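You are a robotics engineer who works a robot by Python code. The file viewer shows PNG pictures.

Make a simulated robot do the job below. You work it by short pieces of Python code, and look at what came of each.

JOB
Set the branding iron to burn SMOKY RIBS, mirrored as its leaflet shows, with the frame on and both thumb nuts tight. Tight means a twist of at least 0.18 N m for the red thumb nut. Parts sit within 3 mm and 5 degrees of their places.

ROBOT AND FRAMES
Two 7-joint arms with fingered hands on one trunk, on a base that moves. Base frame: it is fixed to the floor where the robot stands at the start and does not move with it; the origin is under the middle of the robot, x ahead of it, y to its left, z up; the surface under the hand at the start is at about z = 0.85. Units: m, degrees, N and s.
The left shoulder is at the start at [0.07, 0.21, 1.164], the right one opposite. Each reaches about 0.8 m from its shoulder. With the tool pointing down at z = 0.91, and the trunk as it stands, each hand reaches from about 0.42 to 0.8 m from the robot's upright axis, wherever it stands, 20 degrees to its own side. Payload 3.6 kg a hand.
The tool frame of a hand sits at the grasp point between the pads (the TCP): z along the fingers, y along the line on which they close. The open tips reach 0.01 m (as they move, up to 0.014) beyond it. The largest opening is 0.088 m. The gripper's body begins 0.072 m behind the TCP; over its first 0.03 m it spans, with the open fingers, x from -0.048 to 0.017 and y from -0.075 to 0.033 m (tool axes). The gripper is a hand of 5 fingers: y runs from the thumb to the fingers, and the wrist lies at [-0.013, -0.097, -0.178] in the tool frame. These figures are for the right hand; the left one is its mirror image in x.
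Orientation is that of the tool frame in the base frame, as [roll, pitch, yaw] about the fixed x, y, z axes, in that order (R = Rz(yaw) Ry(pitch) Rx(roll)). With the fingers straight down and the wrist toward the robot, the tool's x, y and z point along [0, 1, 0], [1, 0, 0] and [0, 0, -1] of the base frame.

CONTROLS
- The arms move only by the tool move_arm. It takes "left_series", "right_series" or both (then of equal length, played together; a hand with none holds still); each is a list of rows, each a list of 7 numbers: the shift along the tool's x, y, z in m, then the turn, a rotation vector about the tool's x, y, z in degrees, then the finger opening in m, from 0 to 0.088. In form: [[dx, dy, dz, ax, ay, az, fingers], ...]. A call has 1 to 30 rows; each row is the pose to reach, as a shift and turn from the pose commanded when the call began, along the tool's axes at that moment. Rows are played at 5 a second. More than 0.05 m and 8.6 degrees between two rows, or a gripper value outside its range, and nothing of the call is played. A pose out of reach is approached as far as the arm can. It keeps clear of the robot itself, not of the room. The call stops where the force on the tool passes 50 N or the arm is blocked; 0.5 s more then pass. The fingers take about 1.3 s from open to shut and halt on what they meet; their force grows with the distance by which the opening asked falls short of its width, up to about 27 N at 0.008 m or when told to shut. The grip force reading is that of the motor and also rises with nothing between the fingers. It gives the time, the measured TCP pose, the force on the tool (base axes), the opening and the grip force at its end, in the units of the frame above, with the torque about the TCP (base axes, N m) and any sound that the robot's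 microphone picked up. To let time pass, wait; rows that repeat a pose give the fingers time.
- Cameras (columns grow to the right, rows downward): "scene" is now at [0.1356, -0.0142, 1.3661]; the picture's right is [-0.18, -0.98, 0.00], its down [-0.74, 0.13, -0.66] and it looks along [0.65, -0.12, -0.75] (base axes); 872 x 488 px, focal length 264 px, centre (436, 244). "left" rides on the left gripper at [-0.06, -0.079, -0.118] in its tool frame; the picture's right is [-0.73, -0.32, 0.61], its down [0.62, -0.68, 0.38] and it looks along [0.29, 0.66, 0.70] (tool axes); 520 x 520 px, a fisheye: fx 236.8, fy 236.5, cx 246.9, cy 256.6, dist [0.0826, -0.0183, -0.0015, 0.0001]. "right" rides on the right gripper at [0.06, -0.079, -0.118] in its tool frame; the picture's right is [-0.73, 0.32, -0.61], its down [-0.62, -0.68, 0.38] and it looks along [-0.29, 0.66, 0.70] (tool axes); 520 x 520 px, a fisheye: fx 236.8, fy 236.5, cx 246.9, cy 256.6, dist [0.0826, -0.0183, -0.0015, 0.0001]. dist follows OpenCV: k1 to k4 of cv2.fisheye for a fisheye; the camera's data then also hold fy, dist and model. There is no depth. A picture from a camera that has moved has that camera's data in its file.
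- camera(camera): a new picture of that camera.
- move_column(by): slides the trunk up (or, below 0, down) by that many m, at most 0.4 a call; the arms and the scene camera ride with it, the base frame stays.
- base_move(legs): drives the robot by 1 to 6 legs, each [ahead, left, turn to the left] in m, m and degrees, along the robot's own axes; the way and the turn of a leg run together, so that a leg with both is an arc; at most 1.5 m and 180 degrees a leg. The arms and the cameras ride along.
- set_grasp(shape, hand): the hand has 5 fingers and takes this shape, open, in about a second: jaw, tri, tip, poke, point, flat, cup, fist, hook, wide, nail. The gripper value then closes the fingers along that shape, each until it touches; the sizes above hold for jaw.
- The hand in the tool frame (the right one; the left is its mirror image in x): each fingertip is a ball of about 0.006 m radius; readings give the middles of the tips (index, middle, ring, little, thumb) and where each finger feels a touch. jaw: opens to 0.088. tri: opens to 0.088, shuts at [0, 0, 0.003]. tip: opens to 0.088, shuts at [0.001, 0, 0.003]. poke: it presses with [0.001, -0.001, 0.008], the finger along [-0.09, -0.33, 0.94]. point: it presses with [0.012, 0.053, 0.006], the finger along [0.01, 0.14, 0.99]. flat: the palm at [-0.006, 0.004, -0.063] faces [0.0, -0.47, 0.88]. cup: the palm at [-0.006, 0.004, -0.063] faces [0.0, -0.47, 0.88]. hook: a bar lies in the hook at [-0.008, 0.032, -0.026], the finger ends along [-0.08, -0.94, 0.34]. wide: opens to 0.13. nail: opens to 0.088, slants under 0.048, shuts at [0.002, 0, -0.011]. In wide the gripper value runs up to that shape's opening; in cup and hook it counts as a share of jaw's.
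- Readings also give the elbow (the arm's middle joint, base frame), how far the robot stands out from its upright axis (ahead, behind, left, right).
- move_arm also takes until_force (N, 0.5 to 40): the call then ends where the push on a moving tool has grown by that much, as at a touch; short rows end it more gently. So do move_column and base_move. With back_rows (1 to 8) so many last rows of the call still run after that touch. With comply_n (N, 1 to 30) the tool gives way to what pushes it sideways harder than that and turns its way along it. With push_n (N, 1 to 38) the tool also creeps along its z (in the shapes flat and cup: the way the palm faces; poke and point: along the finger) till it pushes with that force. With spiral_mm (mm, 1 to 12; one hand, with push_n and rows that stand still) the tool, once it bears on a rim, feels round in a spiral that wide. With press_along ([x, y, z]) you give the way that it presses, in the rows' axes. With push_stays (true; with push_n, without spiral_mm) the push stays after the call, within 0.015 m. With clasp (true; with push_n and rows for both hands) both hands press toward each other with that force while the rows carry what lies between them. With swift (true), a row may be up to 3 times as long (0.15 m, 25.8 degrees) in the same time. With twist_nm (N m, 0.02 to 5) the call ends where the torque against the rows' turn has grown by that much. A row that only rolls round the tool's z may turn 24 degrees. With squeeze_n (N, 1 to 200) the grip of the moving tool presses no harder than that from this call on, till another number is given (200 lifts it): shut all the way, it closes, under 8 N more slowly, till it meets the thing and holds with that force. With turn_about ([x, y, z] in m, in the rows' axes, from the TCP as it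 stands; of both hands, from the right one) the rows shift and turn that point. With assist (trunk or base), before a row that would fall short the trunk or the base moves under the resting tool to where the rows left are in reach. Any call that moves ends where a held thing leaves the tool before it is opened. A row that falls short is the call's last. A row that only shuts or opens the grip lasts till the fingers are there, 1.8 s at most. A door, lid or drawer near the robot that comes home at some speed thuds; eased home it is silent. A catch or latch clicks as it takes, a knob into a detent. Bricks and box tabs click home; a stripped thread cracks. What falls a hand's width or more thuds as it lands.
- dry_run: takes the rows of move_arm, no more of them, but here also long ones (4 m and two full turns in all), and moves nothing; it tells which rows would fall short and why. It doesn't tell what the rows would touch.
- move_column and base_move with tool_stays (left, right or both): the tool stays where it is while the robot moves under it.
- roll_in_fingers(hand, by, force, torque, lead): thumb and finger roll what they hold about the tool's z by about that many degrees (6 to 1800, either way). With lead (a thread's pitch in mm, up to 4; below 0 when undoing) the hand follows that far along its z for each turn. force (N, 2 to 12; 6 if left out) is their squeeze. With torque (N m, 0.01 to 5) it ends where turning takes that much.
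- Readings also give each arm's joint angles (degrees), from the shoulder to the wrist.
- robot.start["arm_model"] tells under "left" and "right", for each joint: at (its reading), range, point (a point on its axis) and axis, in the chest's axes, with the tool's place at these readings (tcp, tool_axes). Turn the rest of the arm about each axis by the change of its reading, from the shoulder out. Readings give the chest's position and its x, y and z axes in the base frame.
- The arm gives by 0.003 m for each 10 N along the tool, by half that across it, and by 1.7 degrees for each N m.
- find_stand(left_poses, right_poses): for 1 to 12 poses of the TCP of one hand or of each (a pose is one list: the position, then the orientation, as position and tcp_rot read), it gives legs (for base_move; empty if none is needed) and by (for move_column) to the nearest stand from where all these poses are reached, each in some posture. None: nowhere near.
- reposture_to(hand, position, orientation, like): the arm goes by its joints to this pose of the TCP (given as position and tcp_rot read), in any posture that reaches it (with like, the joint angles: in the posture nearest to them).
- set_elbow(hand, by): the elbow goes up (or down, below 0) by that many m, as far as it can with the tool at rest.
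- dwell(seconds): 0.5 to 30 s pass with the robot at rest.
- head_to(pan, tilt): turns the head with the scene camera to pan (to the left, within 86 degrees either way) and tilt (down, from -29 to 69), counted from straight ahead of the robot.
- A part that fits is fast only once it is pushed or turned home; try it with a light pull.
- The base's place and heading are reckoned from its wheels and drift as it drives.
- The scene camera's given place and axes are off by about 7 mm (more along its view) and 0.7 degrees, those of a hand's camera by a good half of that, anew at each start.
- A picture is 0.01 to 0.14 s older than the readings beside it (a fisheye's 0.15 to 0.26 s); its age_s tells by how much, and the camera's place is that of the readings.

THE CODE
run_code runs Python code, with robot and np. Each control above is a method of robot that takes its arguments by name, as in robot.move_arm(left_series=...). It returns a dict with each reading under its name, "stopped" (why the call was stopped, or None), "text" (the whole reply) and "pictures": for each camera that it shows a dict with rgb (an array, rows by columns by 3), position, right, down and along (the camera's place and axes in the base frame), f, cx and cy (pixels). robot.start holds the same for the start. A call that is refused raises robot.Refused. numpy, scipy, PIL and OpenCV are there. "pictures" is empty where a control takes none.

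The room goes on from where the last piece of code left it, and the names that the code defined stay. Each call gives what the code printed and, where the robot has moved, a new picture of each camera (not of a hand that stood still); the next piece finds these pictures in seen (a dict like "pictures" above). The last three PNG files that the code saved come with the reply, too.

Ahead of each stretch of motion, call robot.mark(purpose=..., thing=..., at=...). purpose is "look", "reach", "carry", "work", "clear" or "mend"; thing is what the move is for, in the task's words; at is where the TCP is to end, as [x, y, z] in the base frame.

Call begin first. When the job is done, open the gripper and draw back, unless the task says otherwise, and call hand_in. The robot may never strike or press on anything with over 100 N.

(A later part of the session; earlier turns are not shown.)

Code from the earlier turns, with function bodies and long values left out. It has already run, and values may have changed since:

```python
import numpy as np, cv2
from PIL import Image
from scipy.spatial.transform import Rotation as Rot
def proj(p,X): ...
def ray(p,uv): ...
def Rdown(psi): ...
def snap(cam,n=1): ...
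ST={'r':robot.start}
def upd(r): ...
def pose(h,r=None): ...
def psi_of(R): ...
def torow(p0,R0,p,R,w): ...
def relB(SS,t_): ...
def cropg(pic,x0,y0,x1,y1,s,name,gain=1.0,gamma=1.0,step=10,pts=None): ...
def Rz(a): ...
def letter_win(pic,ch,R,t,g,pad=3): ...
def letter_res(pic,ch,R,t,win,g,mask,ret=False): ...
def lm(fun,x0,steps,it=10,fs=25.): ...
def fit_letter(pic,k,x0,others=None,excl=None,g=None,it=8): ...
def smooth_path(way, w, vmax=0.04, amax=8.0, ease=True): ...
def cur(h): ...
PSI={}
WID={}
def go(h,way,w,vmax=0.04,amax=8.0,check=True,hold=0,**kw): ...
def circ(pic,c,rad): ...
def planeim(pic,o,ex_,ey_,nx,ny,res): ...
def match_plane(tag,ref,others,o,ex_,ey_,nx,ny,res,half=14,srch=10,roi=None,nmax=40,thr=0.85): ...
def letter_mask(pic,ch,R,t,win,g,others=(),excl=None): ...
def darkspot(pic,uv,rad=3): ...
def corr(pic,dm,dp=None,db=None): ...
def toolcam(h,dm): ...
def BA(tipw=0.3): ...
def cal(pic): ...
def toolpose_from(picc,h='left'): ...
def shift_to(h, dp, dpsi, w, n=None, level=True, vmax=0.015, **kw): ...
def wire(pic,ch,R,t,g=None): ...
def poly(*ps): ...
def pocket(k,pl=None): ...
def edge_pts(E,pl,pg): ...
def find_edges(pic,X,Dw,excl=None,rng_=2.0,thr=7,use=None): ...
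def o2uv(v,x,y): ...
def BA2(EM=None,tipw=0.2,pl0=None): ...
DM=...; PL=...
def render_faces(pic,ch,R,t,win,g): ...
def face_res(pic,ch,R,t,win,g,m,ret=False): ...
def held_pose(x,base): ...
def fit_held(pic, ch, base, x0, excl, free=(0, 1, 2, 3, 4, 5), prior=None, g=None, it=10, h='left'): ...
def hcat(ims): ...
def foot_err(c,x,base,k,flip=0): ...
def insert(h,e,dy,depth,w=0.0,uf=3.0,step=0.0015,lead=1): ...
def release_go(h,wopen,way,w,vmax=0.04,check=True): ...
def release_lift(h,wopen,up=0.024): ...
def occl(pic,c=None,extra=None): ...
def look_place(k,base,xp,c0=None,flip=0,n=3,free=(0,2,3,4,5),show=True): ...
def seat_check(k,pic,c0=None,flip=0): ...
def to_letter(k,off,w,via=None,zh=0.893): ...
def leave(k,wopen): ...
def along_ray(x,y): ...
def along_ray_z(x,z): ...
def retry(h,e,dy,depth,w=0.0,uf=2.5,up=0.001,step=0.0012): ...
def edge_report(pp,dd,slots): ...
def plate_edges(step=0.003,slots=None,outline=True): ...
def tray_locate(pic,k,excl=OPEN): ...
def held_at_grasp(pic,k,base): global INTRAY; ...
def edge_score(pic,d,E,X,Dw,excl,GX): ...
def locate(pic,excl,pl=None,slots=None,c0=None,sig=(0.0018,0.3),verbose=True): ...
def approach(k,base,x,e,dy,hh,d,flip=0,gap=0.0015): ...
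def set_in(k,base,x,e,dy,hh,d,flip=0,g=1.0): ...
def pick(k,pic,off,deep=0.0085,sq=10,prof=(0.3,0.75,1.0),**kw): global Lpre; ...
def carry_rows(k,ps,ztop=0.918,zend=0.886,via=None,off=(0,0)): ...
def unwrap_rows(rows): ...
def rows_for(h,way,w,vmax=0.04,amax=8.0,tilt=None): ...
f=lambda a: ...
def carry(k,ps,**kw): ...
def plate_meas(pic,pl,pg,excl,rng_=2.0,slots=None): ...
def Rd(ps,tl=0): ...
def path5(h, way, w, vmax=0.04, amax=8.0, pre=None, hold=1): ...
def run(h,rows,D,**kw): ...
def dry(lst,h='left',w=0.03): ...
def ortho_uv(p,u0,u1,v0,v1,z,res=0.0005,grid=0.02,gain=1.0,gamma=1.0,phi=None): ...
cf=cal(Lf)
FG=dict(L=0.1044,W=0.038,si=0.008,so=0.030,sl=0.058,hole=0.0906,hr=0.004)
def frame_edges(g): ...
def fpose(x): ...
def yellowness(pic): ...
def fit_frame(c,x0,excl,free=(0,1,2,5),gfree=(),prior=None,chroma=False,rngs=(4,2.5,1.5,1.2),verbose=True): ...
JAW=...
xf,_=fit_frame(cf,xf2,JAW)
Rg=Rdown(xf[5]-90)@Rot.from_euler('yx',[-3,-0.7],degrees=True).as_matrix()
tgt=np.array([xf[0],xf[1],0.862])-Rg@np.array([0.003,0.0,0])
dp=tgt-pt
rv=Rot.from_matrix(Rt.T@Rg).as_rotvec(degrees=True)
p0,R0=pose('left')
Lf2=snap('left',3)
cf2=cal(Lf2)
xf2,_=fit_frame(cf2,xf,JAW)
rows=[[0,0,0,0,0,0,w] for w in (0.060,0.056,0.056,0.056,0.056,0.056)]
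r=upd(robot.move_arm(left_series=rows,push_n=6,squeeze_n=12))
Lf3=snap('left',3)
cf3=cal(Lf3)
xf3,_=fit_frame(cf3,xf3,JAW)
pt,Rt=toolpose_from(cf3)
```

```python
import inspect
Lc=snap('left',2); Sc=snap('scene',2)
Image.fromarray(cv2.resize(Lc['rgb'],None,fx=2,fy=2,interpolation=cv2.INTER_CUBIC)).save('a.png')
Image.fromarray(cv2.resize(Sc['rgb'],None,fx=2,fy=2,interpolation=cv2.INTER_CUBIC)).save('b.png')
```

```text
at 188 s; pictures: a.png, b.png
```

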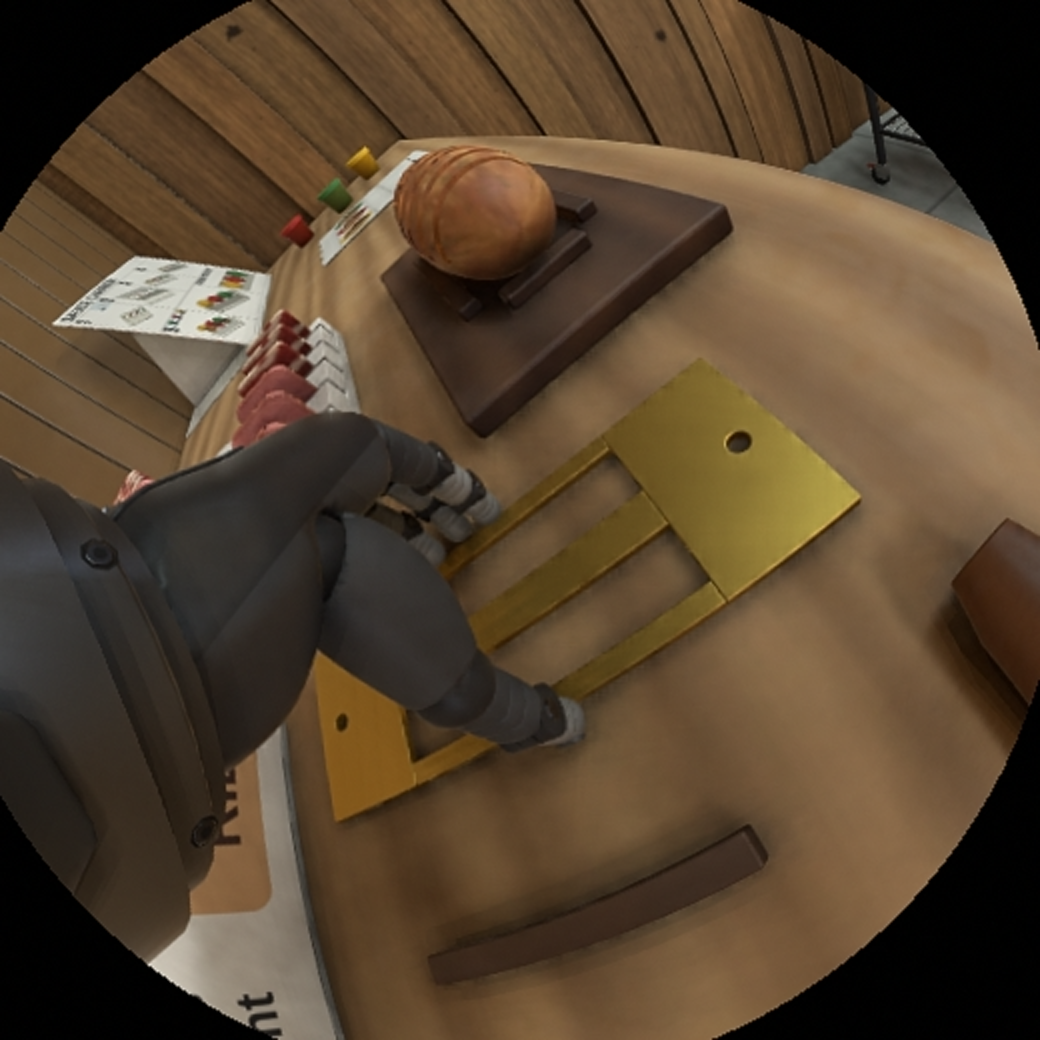

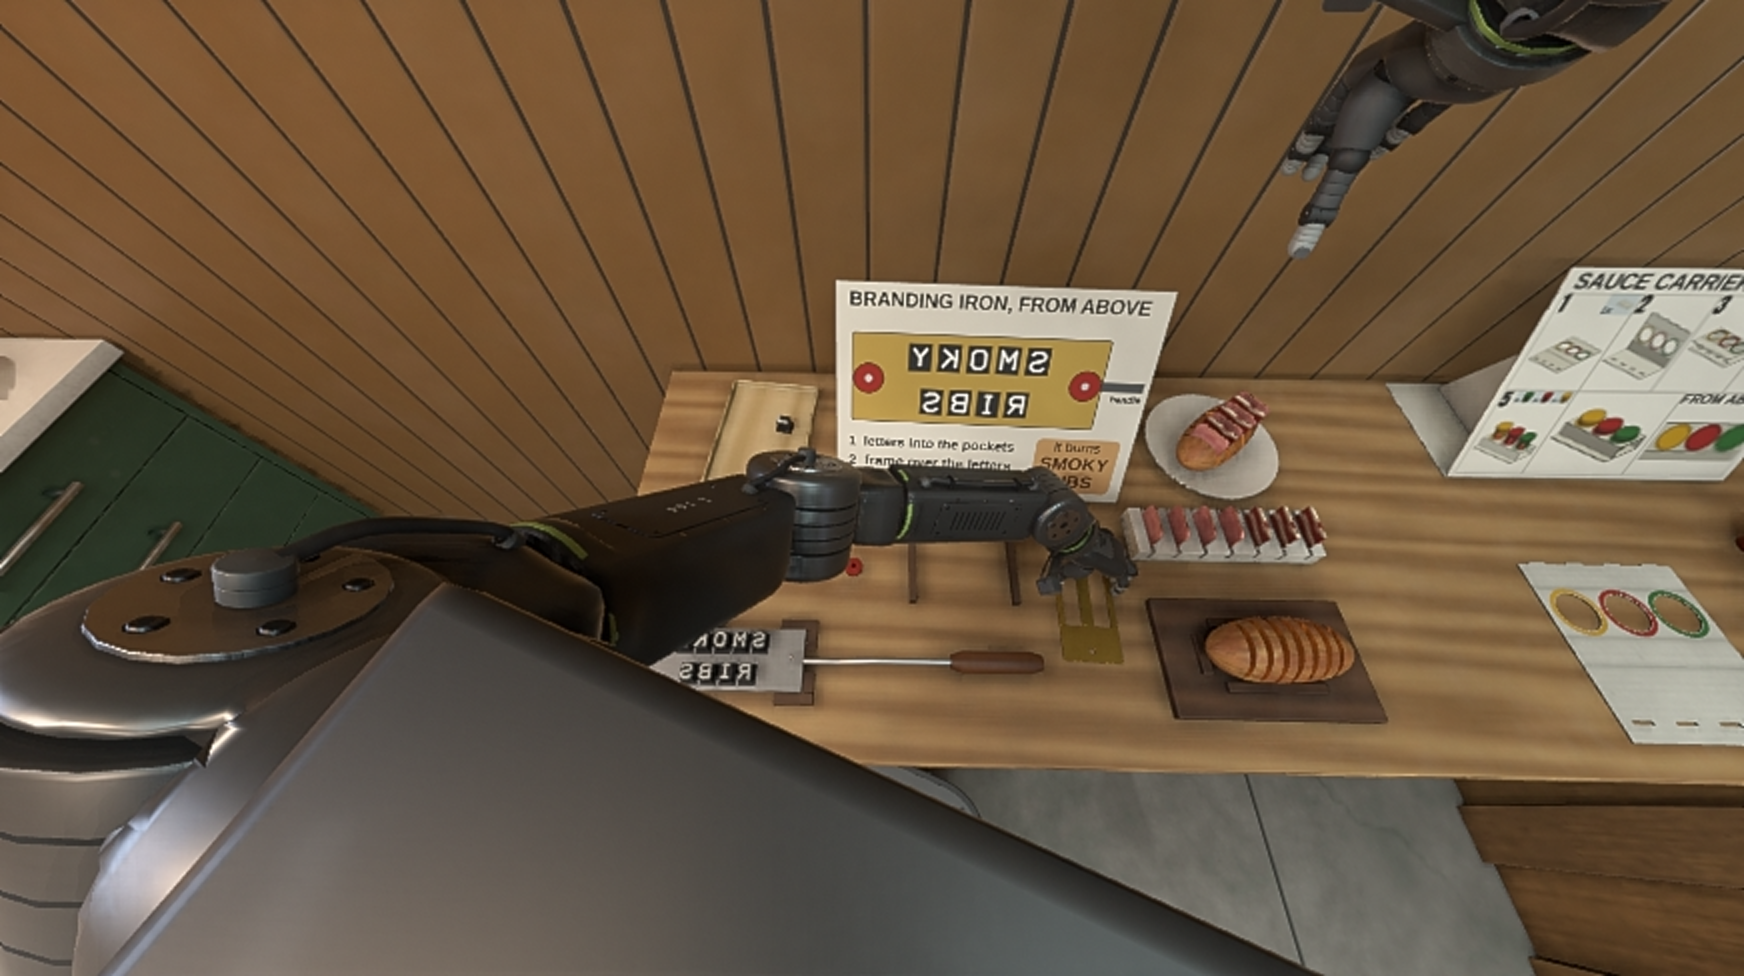

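```python
robot.mark(purpose='carry',thing='frame',at=[0.5216,0.2365,0.868])
p0,R0_=pose('left')
rows=[[*map(float,R0_.T@np.array([0,0,z])),0,0,0,0.056] for z in (0.001,0.002,0.0032,0.0045,0.006,0.008,0.008,0.008)]
r=upd(robot.move_arm(left_series=rows))
print(r['text'][:900])
Lc=snap('left',2)
Image.fromarray(cv2.resize(Lc['rgb'],None,fx=2,fy=2,interpolation=cv2.INTER_CUBIC)).save('a.png')
```

```text
time_s: 190.5
left_position: [0.5067, -0.2555, 0.8651]
left_tcp_rot: [179.5, 3.1, -17.1]
left_ft_force: [0.4, -0.1, 0.4]
left_mean force: [-0.72, 0.54, 0.39]
left_moment: [-0.03, 0.0, -0.01]
left_width: 0.056
left_finger_force: 0.0
left_shape: jaw
left_fingertips: [[-0.0052, 0.0332, 0.0037], [0.0096, 0.0338, 0.004], [0.0234, 0.0354, 0.0001], [0.0354, 0.0364, -0.0111], [0.0001, -0.0341, 0.0014]]
left_joint angles: [46.7, -2.4, -83.3, 49.4, 70.7, -34.3, -27.0]
left_elbow: [0.5414, 0.1019, 1.1649]
right_position: [0.5968, -0.2777, 1.3414]
right_tcp_rot: [-179.9, 0.0, 54.5]
right_ft_force: [-0.2, 0.1, 0.4]
right_mean force: [-0.6, 0.01, -0.01]
right_moment: [0.0, -0.02, 0.04]
right_width: 0.0878
right_finger_force: 0.1
right_shape: jaw
right_fingertips: [[0.0045, 0.0494, 0.0016], [-0.009, 0.05, 0.0031], [-0.0225, 0.0499, 0.0], [-0.0359, 0.0485, -0.0161], [0.0001, -0.0502, 0.0007]]
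right_join
at 190 s; pictures: scene, left, a.png
```

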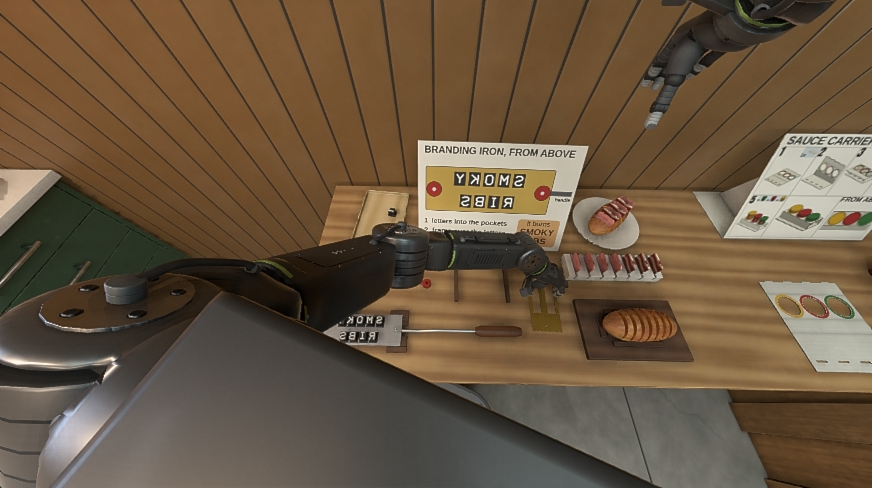

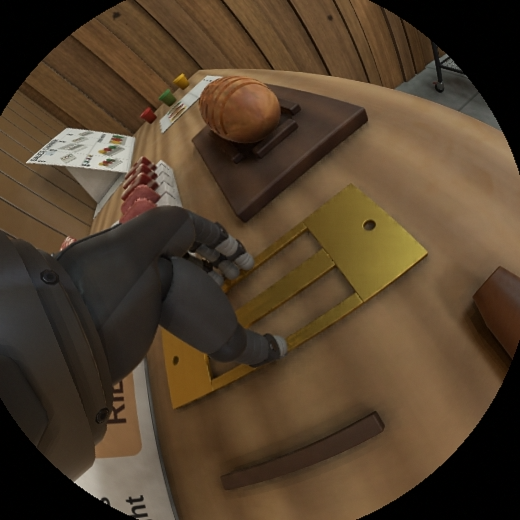

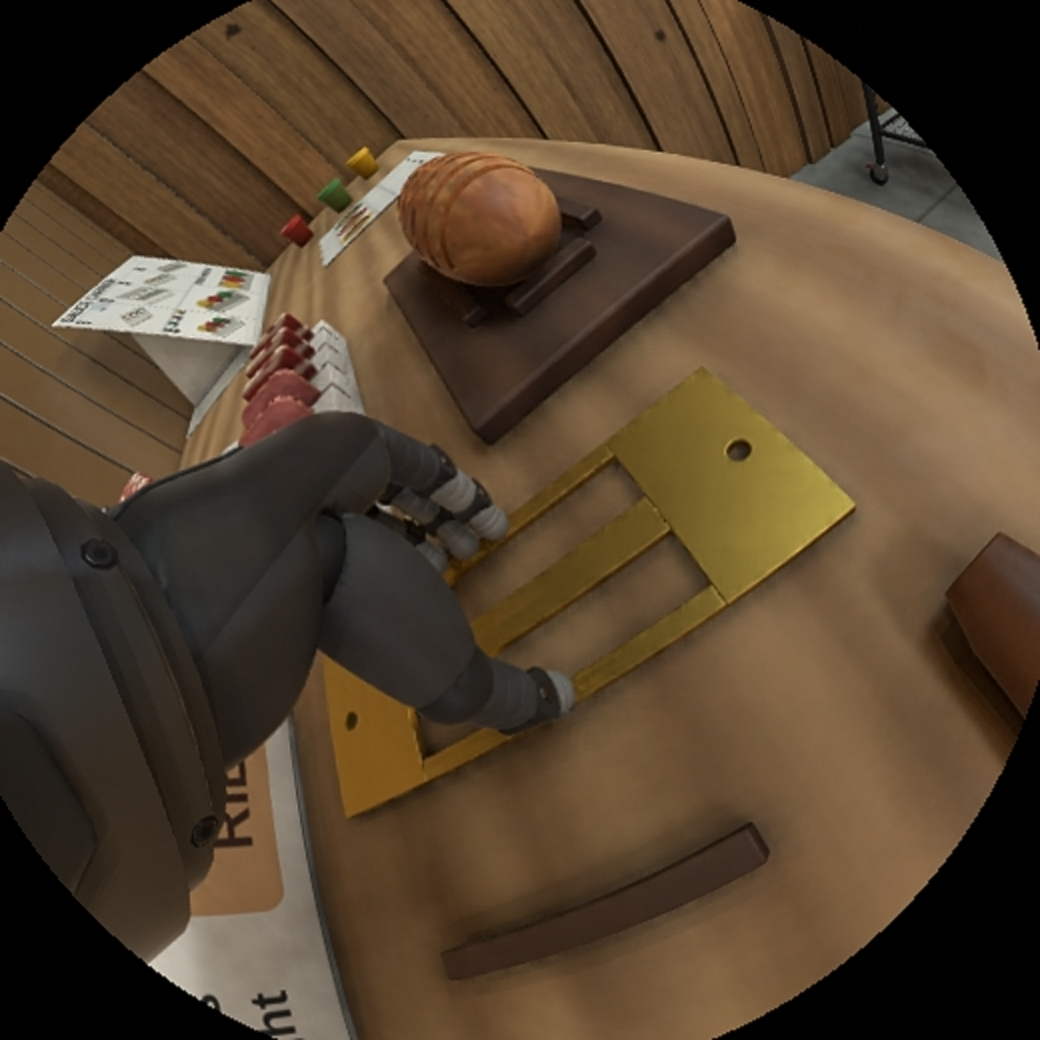

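```python
print(xf3, FG)
c=cal(Lc)
xf4,_=fit_frame(c,xf3,JAW|occl(Lc) if False else JAW,free=(0,1,2,5))
p,R=pose('left'); print('frame centre in tool',R.T@(xf4[:3]-p))
```

```text
[  0.5077  -0.2553   0.8521   0.       0.     -16.825 ] {'L': 0.1043, 'W': 0.0382, 'si': 0.0079, 'so': 0.0303, 'sl': 0.0583, 'hole': 0.0904, 'hr': 0.0038}
frame [  0.5074  -0.2573   0.8518   0.       0.     -16.8956] n 135 rms 0.27 {}
frame centre in tool [0.0019 0.0014 0.0132]
at 190 s; pictures: none, as the robot has not moved
```

```python
robot.mark(purpose='mend',thing='frame',at=[0.5074,-0.2573,0.878])
p0,R0_=pose('left')
way=[[*p0,-107.1,-3.0],[0.5074,-0.2570,0.878,-106.9,0]]
rows,D=path5('left',way,[0.056,0.056],vmax=0.008,hold=0)
r=run('left',rows,D)
r=upd(robot.set_grasp(shape='nail',hand='left'))
print(r['text'][:600])
```

```text
3 rows None [0.5072, -0.2565, 0.8779] [-179.9, 0.0, -17.0] w 0.056 F [-0.3, -0.2, 0.0] q [48.1, -0.6, -85.3, 55.3, 62.7, -35.1, -17.9]
time_s: 192.6
left_position: [0.507, -0.2568, 0.8779]
left_tcp_rot: [-179.9, 0.0, -17.0]
left_ft_force: [0.0, -0.8, 0.2]
left_moment: [0.02, 0.01, -0.03]
left_width: 0.0796
left_finger_force: 0.0
left_shape: nail
left_fingertips: [[-0.0007, 0.0469, 0.0031], [0.0082, -0.0032, -0.0378], [0.0202, -0.0061, -0.0424], [0.0307, -0.008, -0.0468], [-0.0001, -0.05, 0.001]]
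left_joint angles: [48.1, -0.7, -85.2, 55.2, 62.7, -35.1, -18.0]
left_elbow: [0.5503, 0.1052, 1.1699]
right_position: [0.5968, -0.2776, 1.3413]
right_tcp_rot: [-180.0, 0.1, 54.6]
right_ft_force: [0.7, 0.5, 0.6]
right_moment: [0.0, 0.0
at 193 s; pictures: scene, left
```

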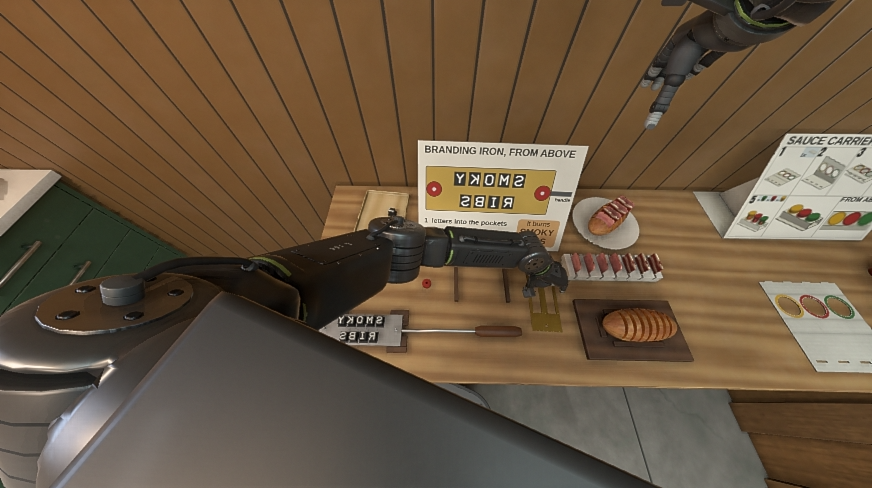

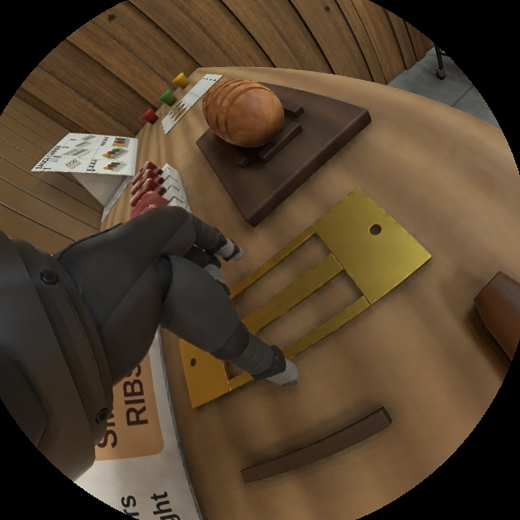

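```python
robot.mark(purpose='reach',thing='frame',at=[0.5074,-0.2573,0.85])
p0,R0_=pose('left'); tg=np.array([0.5074,-0.2572,0.862])
rows=[torow(p0,R0_,p0+(tg-p0)*s,Rd(-106.9),w) for s,w in ((0.1,0.07),(0.25,0.055),(0.45,0.04),(0.7,0.026),(0.9,0.026),(1,0.026),(1,0.026))]
r=upd(robot.move_arm(left_series=rows)); WID['left']=0.026; PSI['left']=-106.9
print(r['text'][:520])
Ln=snap('left',3)
Image.fromarray(cv2.resize(Ln['rgb'],None,fx=2,fy=2,interpolation=cv2.INTER_CUBIC)).save('a.png')
```

```text
time_s: 195.8
left_position: [0.5061, -0.2552, 0.8615]
left_tcp_rot: [179.7, 0.0, -16.5]
left_ft_force: [-0.7, 0.1, 0.4]
left_moment: [0.0, -0.02, 0.02]
left_width: 0.0265
left_finger_force: 0.1
left_shape: nail
left_fingertips: [[-0.0008, 0.0191, -0.0109], [0.008, -0.0032, -0.0402], [0.0203, -0.0059, -0.0461], [0.0303, -0.0067, -0.0523], [-0.0015, -0.0205, -0.0126]]
left_joint angles: [46.5, -2.3, -84.9, 50.9, 64.2, -32.7, -21.4]
left_elbow: [0.5429, 0.1027, 1.1644]
right_position: [0.5968, -0.2776, 1.3413]
right_
at 196 s; pictures: scene, left, a.png
```

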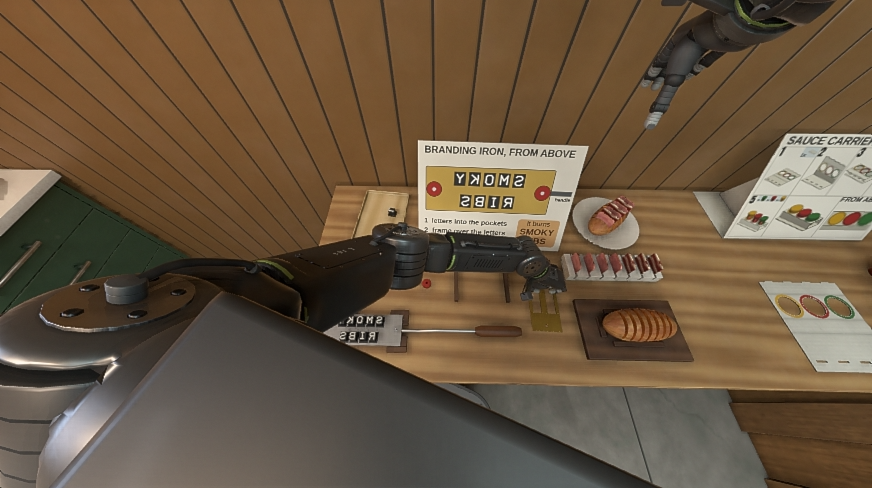

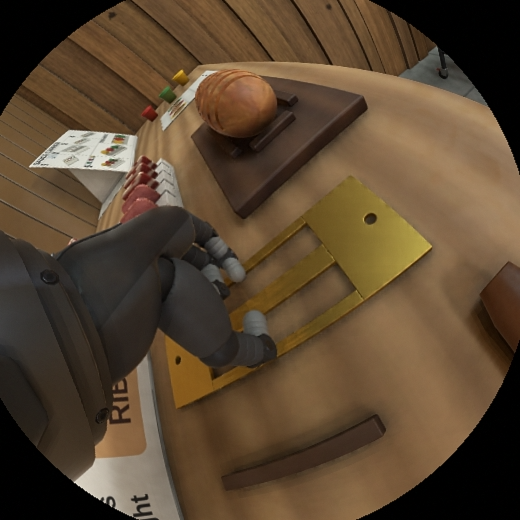

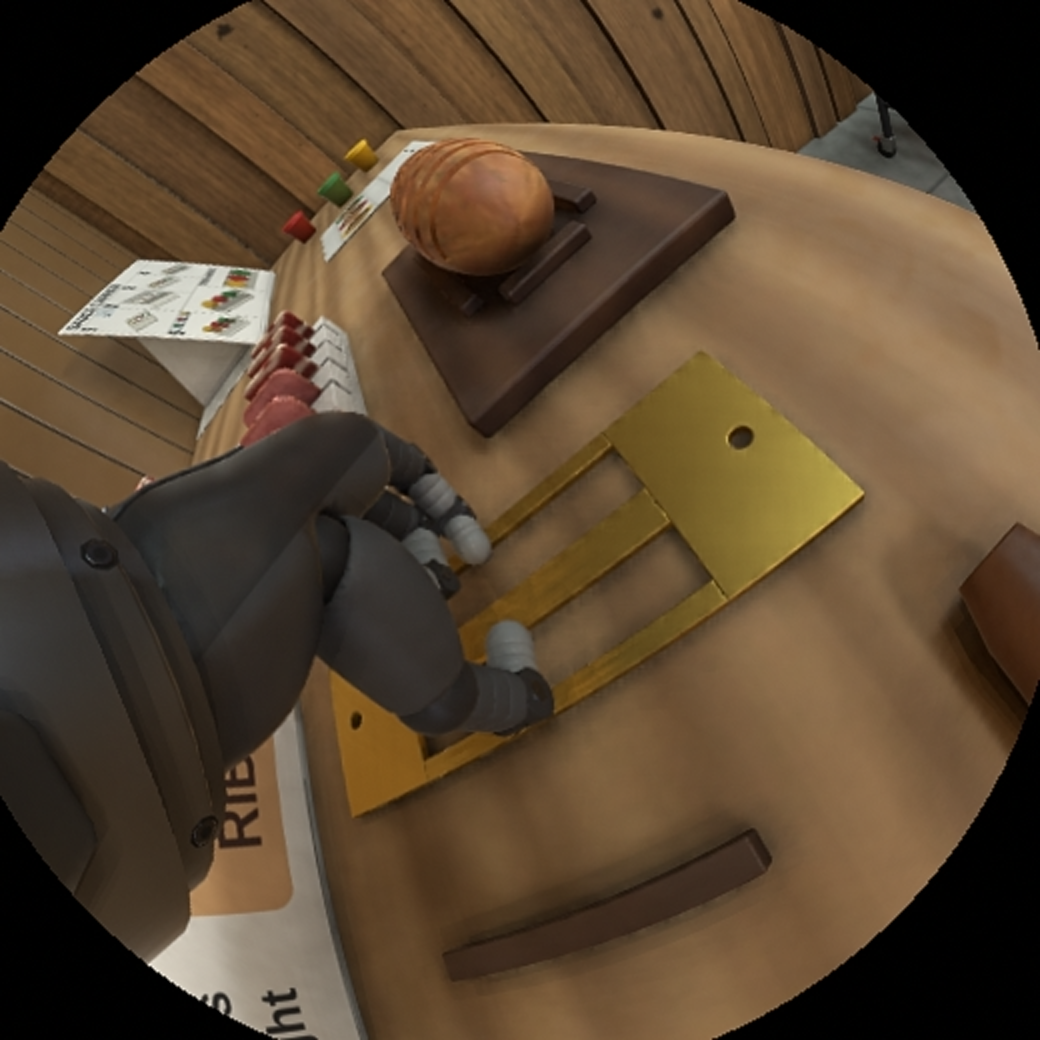

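```python
NAIL=np.zeros((520,520),np.uint8)
cv2.fillPoly(NAIL,[np.array([(0,220),(60,245),(150,200),(190,203),(225,232),(250,270),(245,288),(232,298),(236,318),(245,308),(268,308),(272,330),(282,345),(277,362),(250,372),(205,365),(165,338),(110,400),(60,500),(0,520)],np.int32)],1); NAIL=NAIL.astype(bool)
c=cal(Ln)
xf5,_=fit_frame(c,xf4,NAIL,free=(0,1,2,5))
p,R=pose('left'); print('frame centre in tool',R.T@(xf5[:3]-p), 'toolpose from cam',toolpose_from(c)[0],p)
```

```text
frame [  0.5086  -0.2566   0.8529   0.       0.     -16.81  ] n 139 rms 0.25 {}
frame centre in tool [0.0028 0.0006 0.0086] toolpose from cam [ 0.5068 -0.2557  0.8619] [ 0.5061 -0.2552  0.8615]
at 196 s; pictures: none, as the robot has not moved
```

```python
rows=[[0.002,0.0004,0.003,0,0,0.2,0.026],[0.0039,0.0008,0.007,0,0,0.3,0.026],[0.0039,0.0008,0.011,0,0,0.3,0.026]]+[[0.0039,0.0008,z,0,0,0.3,0.026] for z in np.arange(0.0125,0.0221,0.0015)]
rows=[[float(a) for a in r_] for r_ in rows]
r=upd(robot.move_arm(left_series=rows,until_force=3))
print(r['stopped']); print(r['text'][:700])
Ln2=snap('left',3); c=cal(Ln2)
xf6,_=fit_frame(c,xf5,NAIL,free=(0,1,2,5))
p,R=pose('left'); print('frame centre in tool',R.T@(xf6[:3]-p))
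Image.fromarray(cv2.resize(Ln2['rgb'],None,fx=2,fy=2,interpolation=cv2.INTER_CUBIC)).save('a.png')
```

```text
stopped in row 9 (left hand): the force on the tool changed by as much as was asked; the commanded pose now lies on the row's line, as far along as the tool got
time_s: 198.2
left_position: [0.5114, -0.2599, 0.8463]
left_tcp_rot: [179.8, -0.1, -17.0]
left_ft_force: [0.0, -0.8, 1.0]
left_moment: [0.02, 0.03, -0.01]
left_width: 0.0256
left_finger_force: 0.1
left_shape: nail
left_fingertips: [[-0.0022, 0.0187, -0.01], [0.008, -0.0032, -0.0402], [0.0203, -0.0059, -0.0461], [0.0303, -0.0067, -0.0523], [-0.0014, -0.0193, -0.0122]]
left_touch: [-, -, -, -, [0.0004, -0.0312, -0.0078]]
left_joint angles: [45.5, -5.6, -83.3, 42.7, 70.1, -31.2, -31.0]
left_elbow: [0.5255, 0.0903, 1.1615]
right_position: [0.5972, -0.2774, 1.3407]
right_tcp_rot: [-180.0, 0.1, 54.6]
right_ft_force: [-0.2, -0.4, 0.2]
right_moment: [0.02, 0.0, -0.03]
right_width: 0.0878
right_finge
frame [  0.5073  -0.2576   0.8525   0.       0.     -16.9232] n 132 rms 0.25 {}
frame centre in tool [-0.0045 -0.001  -0.0062]
at 198 s; pictures: scene, left, a.png
```

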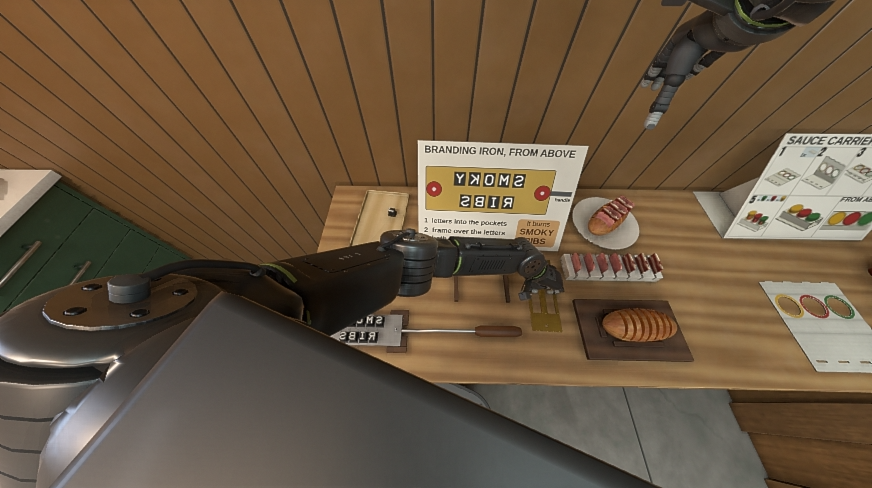

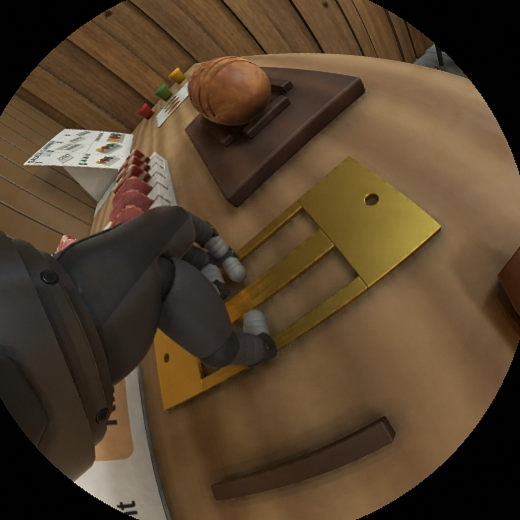

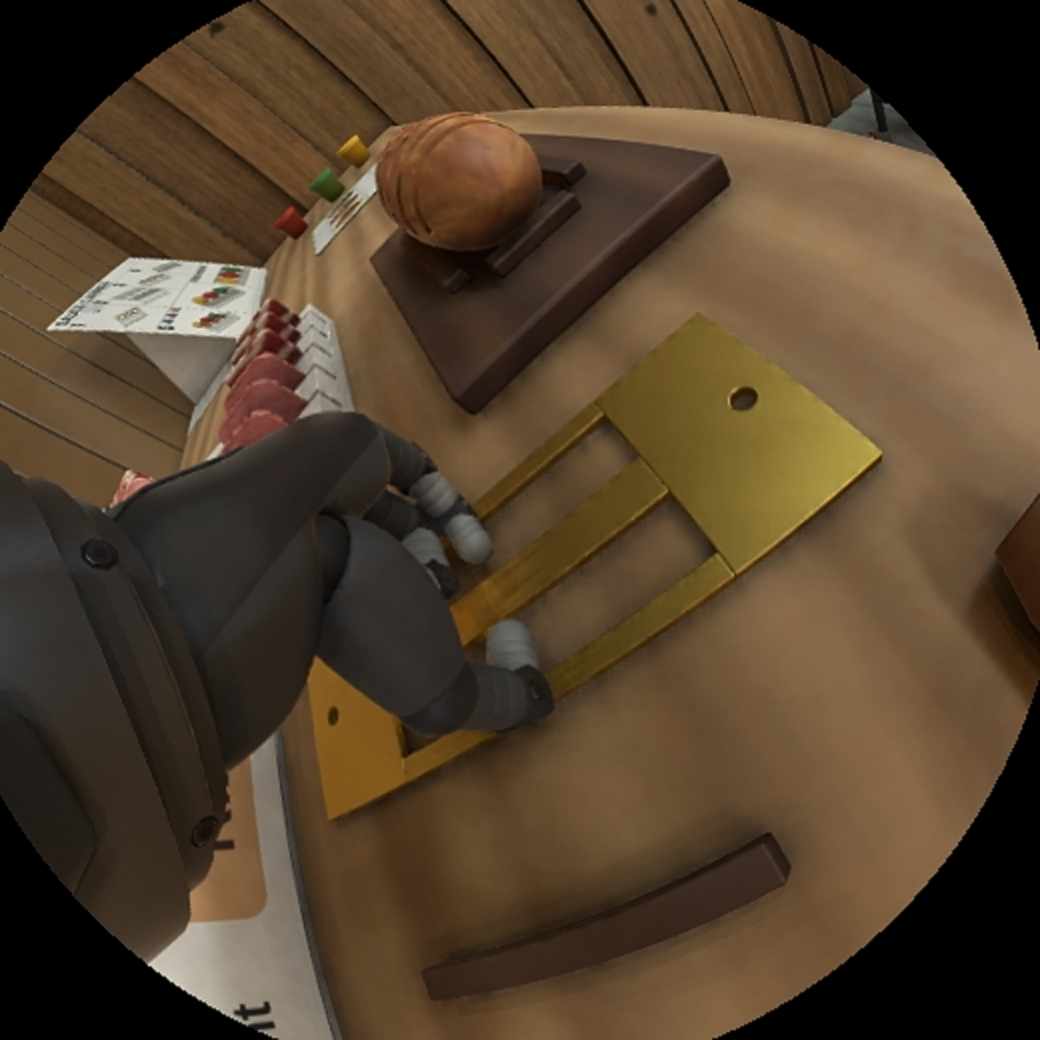

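```python
tc=toolcam('left',DM)
def onx(tc,uv,x):
    d=ray(tc,uv); o=np.array(tc['position']); t=(x-o[0])/d[0]; return o+t*d
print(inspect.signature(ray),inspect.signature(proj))
tips=np.array(ST['r']['left_fingertips'])
pts=proj(tc,np.array([tips[0],tips[4],[0.0004,-0.0312,-0.0078]]))
print(pts)
cropg(Ln2,190,215,300,380,7,'a.png',gain=1.6,gamma=0.8,pts=pts)
```

```text
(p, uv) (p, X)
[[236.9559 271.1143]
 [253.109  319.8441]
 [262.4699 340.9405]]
at 198 s; pictures: a.png
```

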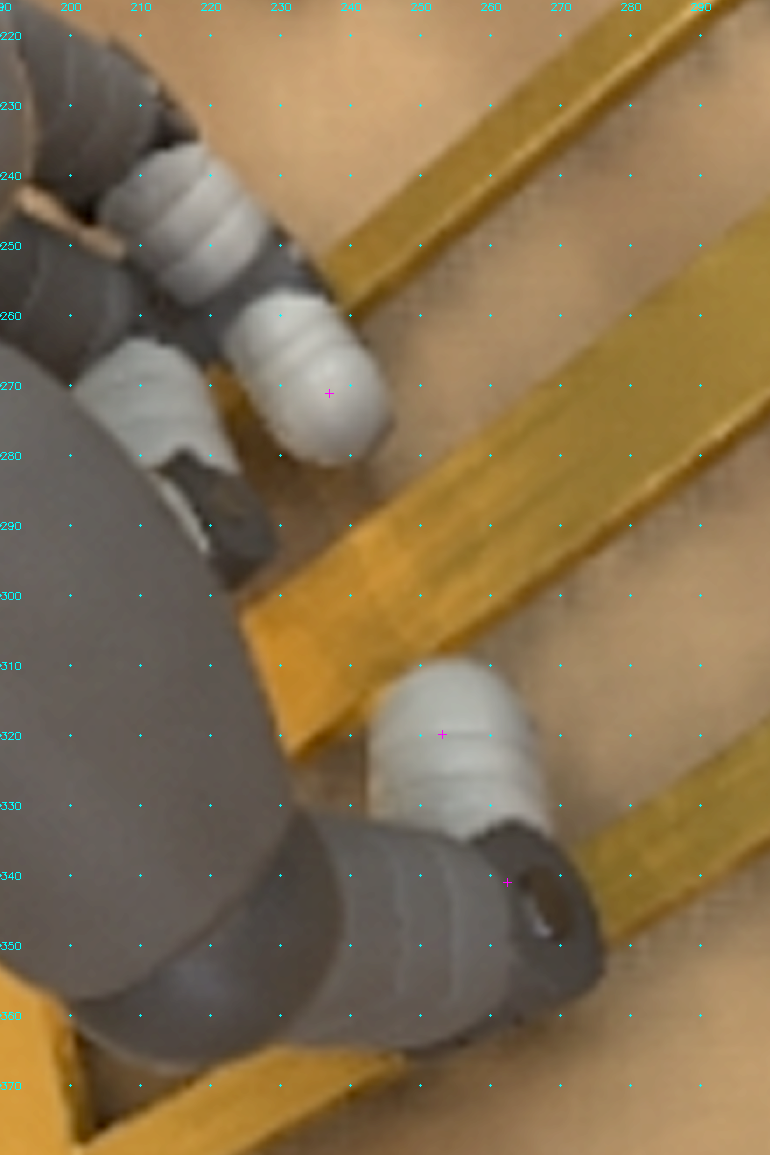

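```python
for nm,uv,xs in (('thumb joint',(259,348),(0.0,0.002)),('thumb cap',(268,344),(-0.007,-0.005)),('index DIP',(224,255),(-0.002,0,0.002)),('index PIP',(206,234),(-0.002,0,0.002))):
    for x in xs: print(nm,x,onx(tc,np.array(uv,float),x))
```

```text
thumb joint 0.0 [ 0.     -0.0366 -0.0149]
thumb joint 0.002 [ 0.002  -0.0351 -0.0114]
thumb cap -0.007 [-0.007  -0.0384 -0.0175]
thumb cap -0.005 [-0.005  -0.0368 -0.0136]
index DIP -0.002 [-0.002   0.0296 -0.0185]
index DIP 0 [ 0.      0.0334 -0.0149]
index DIP 0.002 [ 0.002   0.0373 -0.0114]
index PIP -0.002 [-0.002   0.0426 -0.0317]
index PIP 0 [-0.      0.0469 -0.0286]
index PIP 0.002 [ 0.002   0.0512 -0.0256]
at 198 s; pictures: none, as the robot has not moved
```

```python
rows=[[-0.0012,0,-0.0008,0,0,0,0.026],[-0.0025,0.0,-0.0008,0,0,0,0.026],[-0.0025,0.0,0.0,0,0,0,0.026]]
r=upd(robot.move_arm(left_series=rows))
r=upd(robot.move_arm(left_series=[[0,0,0,0,0,0,0.026]]*3,push_n=4))
print(r['text'][:560])
r=upd(robot.move_arm(left_series=[[0,0,0,0,0,0,0.0]]*3,push_n=4,squeeze_n=8)); WID['left']=0.0
print(r['stopped']); print(r['text'][:700])
Ln3=snap('left',3); c=cal(Ln3)
xf7,_=fit_frame(c,xf6,NAIL,free=(0,1,2,3,4,5))
p,R=pose('left'); print('frame centre in tool',R.T@(xf7[:3]-p))
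cropg(Ln3,170,195,330,380,5,'a.png',gain=1.6,gamma=0.8)
```

```text
time_s: 199.7
left_position: [0.5091, -0.2574, 0.846]
left_tcp_rot: [179.8, -0.1, -16.9]
left_ft_force: [-0.7, 0.5, 4.5]
left_mean force: [-0.22, 0.23, 2.22]
left_moment: [0.04, -0.04, 0.04]
left_width: 0.0256
left_finger_force: 0.1
left_shape: nail
left_fingertips: [[-0.0022, 0.0187, -0.01], [0.008, -0.0032, -0.0402], [0.0203, -0.0059, -0.0461], [0.0303, -0.0067, -0.0523], [-0.0017, -0.0204, -0.0124]]
left_touch: [[-0.0054, 0.0158, -0.0038], -, -, -, [-0.001, -0.0311, -0.008]]
left_joint angles: [45.3, -5.4, -83.5, 43.4, 69.2, -31.2, -29.9]
left_elbow: 
None
time_s: 201.2
left_position: [0.5086, -0.2584, 0.8454]
left_tcp_rot: [179.8, 0.0, -17.0]
left_ft_force: [0.5, -2.0, 2.6]
left_mean force: [0.07, -1.2, 2.47]
left_moment: [0.06, 0.02, 0.02]
left_width: 0.0128
left_finger_force: 7.2
left_shape: nail
left_fingertips: [[-0.0031, 0.0107, -0.0109], [0.0077, -0.003, -0.0422], [0.0205, -0.0056, -0.0489], [0.03, -0.0069, -0.0541], [-0.0022, -0.014, -0.0114]]
left_touch: [[-0.001, 0.0073, -0.0068], -, -, -, [-0.0005, -0.0097, -0.0084]]
left_joint angles: [45.2, -5.4, -83.4, 43.3, 69.3, -31.1, -30.2]
left_elbow: [0.5267, 0.0933, 1.161]
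right_position: [0.5978, -0.2788, 1.3417]
right_tcp_rot: [-180.0, 0.1, 54.6]
right_ft_force: [-0.3, 0.1, -0.5]
right_m
frame [  0.5076  -0.257    0.853    0.1891   0.0774 -16.875 ] n 126 rms 0.21 {}
frame centre in tool [-0.0014 -0.001  -0.0076]
at 201 s; pictures: scene, left, a.png
```

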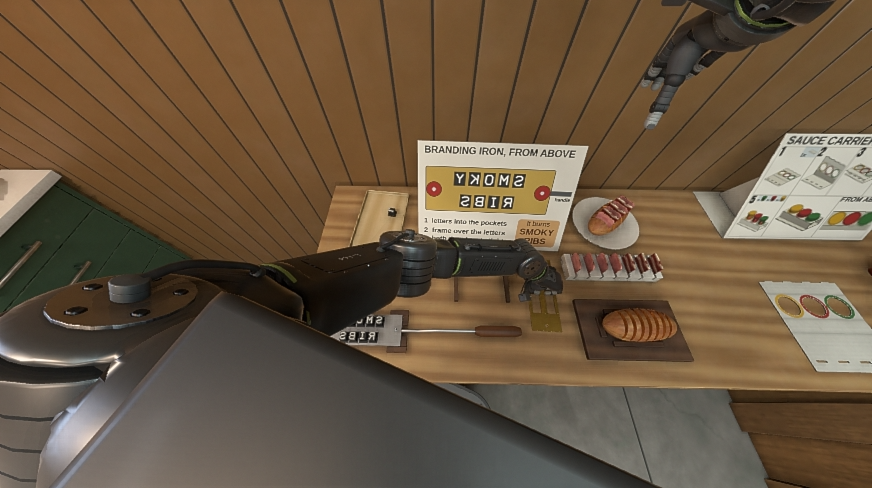

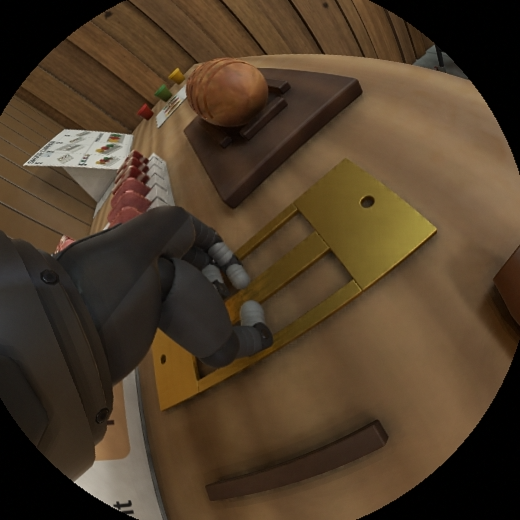

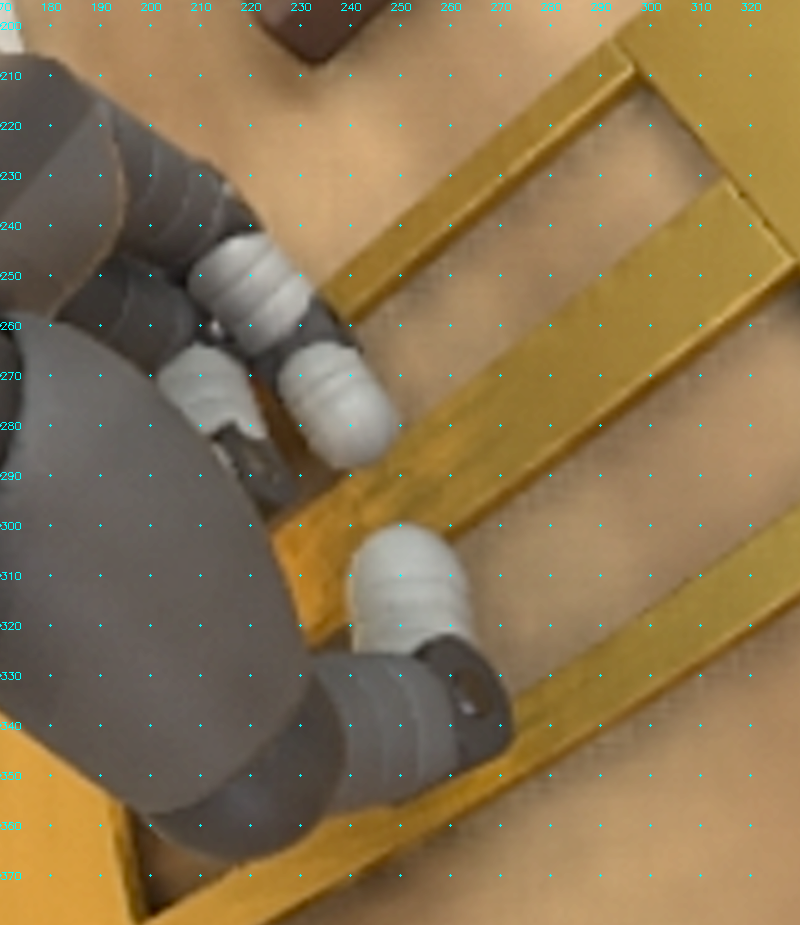

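```python
robot.mark(purpose='carry',thing='frame',at=[0.570,-0.103,0.854])
rows=[[0,0,-z,0,0,0,0.0] for z in (0.0015,0.004,0.007,0.010,0.012,0.012,0.012)]
r=upd(robot.move_arm(left_series=rows))
print(r['stopped']); print(r['text'][:700])
Ln4=snap('left',3); c=cal(Ln4)
x0=xf7.copy(); x0[2]+=r['left_position'][2]-0.8454
xf8,_=fit_frame(c,x0,NAIL,free=(0,1,2,3,4,5),rngs=(8,4,2.5,1.5,1.2))
p,R=pose('left'); print('frame centre in tool',R.T@(xf8[:3]-p))
Image.fromarray(cv2.resize(Ln4['rgb'],None,fx=2,fy=2,interpolation=cv2.INTER_CUBIC)).save('a.png')
```

```text
stopped in row 6 (left hand): the held thing left the tool; the commanded pose is now the measured one
time_s: 202.8
left_position: [0.5076, -0.2586, 0.8544]
left_tcp_rot: [179.7, -0.1, -17.0]
left_ft_force: [0.0, 0.2, 0.9]
left_moment: [0.01, -0.03, 0.01]
left_width: 0.0003
left_finger_force: 3.2
left_shape: nail
left_fingertips: [[-0.0034, 0.0037, -0.0103], [0.0082, -0.003, -0.0399], [0.0207, -0.006, -0.0467], [0.0314, -0.0062, -0.0518], [-0.0029, -0.0086, -0.0107]]
left_joint angles: [45.8, -3.9, -83.8, 46.8, 67.0, -32.1, -26.6]
left_elbow: [0.5328, 0.0969, 1.1644]
right_position: [0.598, -0.2784, 1.3417]
right_tcp_rot: [-180.0, 0.1, 54.6]
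right_ft_force: [-0.7, 0.2, 0.2]
right_moment: [-0.05, -0.03, -0.04]
right_width: 0.0878
right_finger_force: 0.1
right_shape: jaw
right_fingertips: [[0.
frame [  0.5085  -0.2524   0.863    0.2678  -4.6927 -15.4248] n 57 rms 0.44 {}
frame centre in tool [-0.001  -0.0062 -0.0087]
at 203 s; pictures: scene, left, a.png
```

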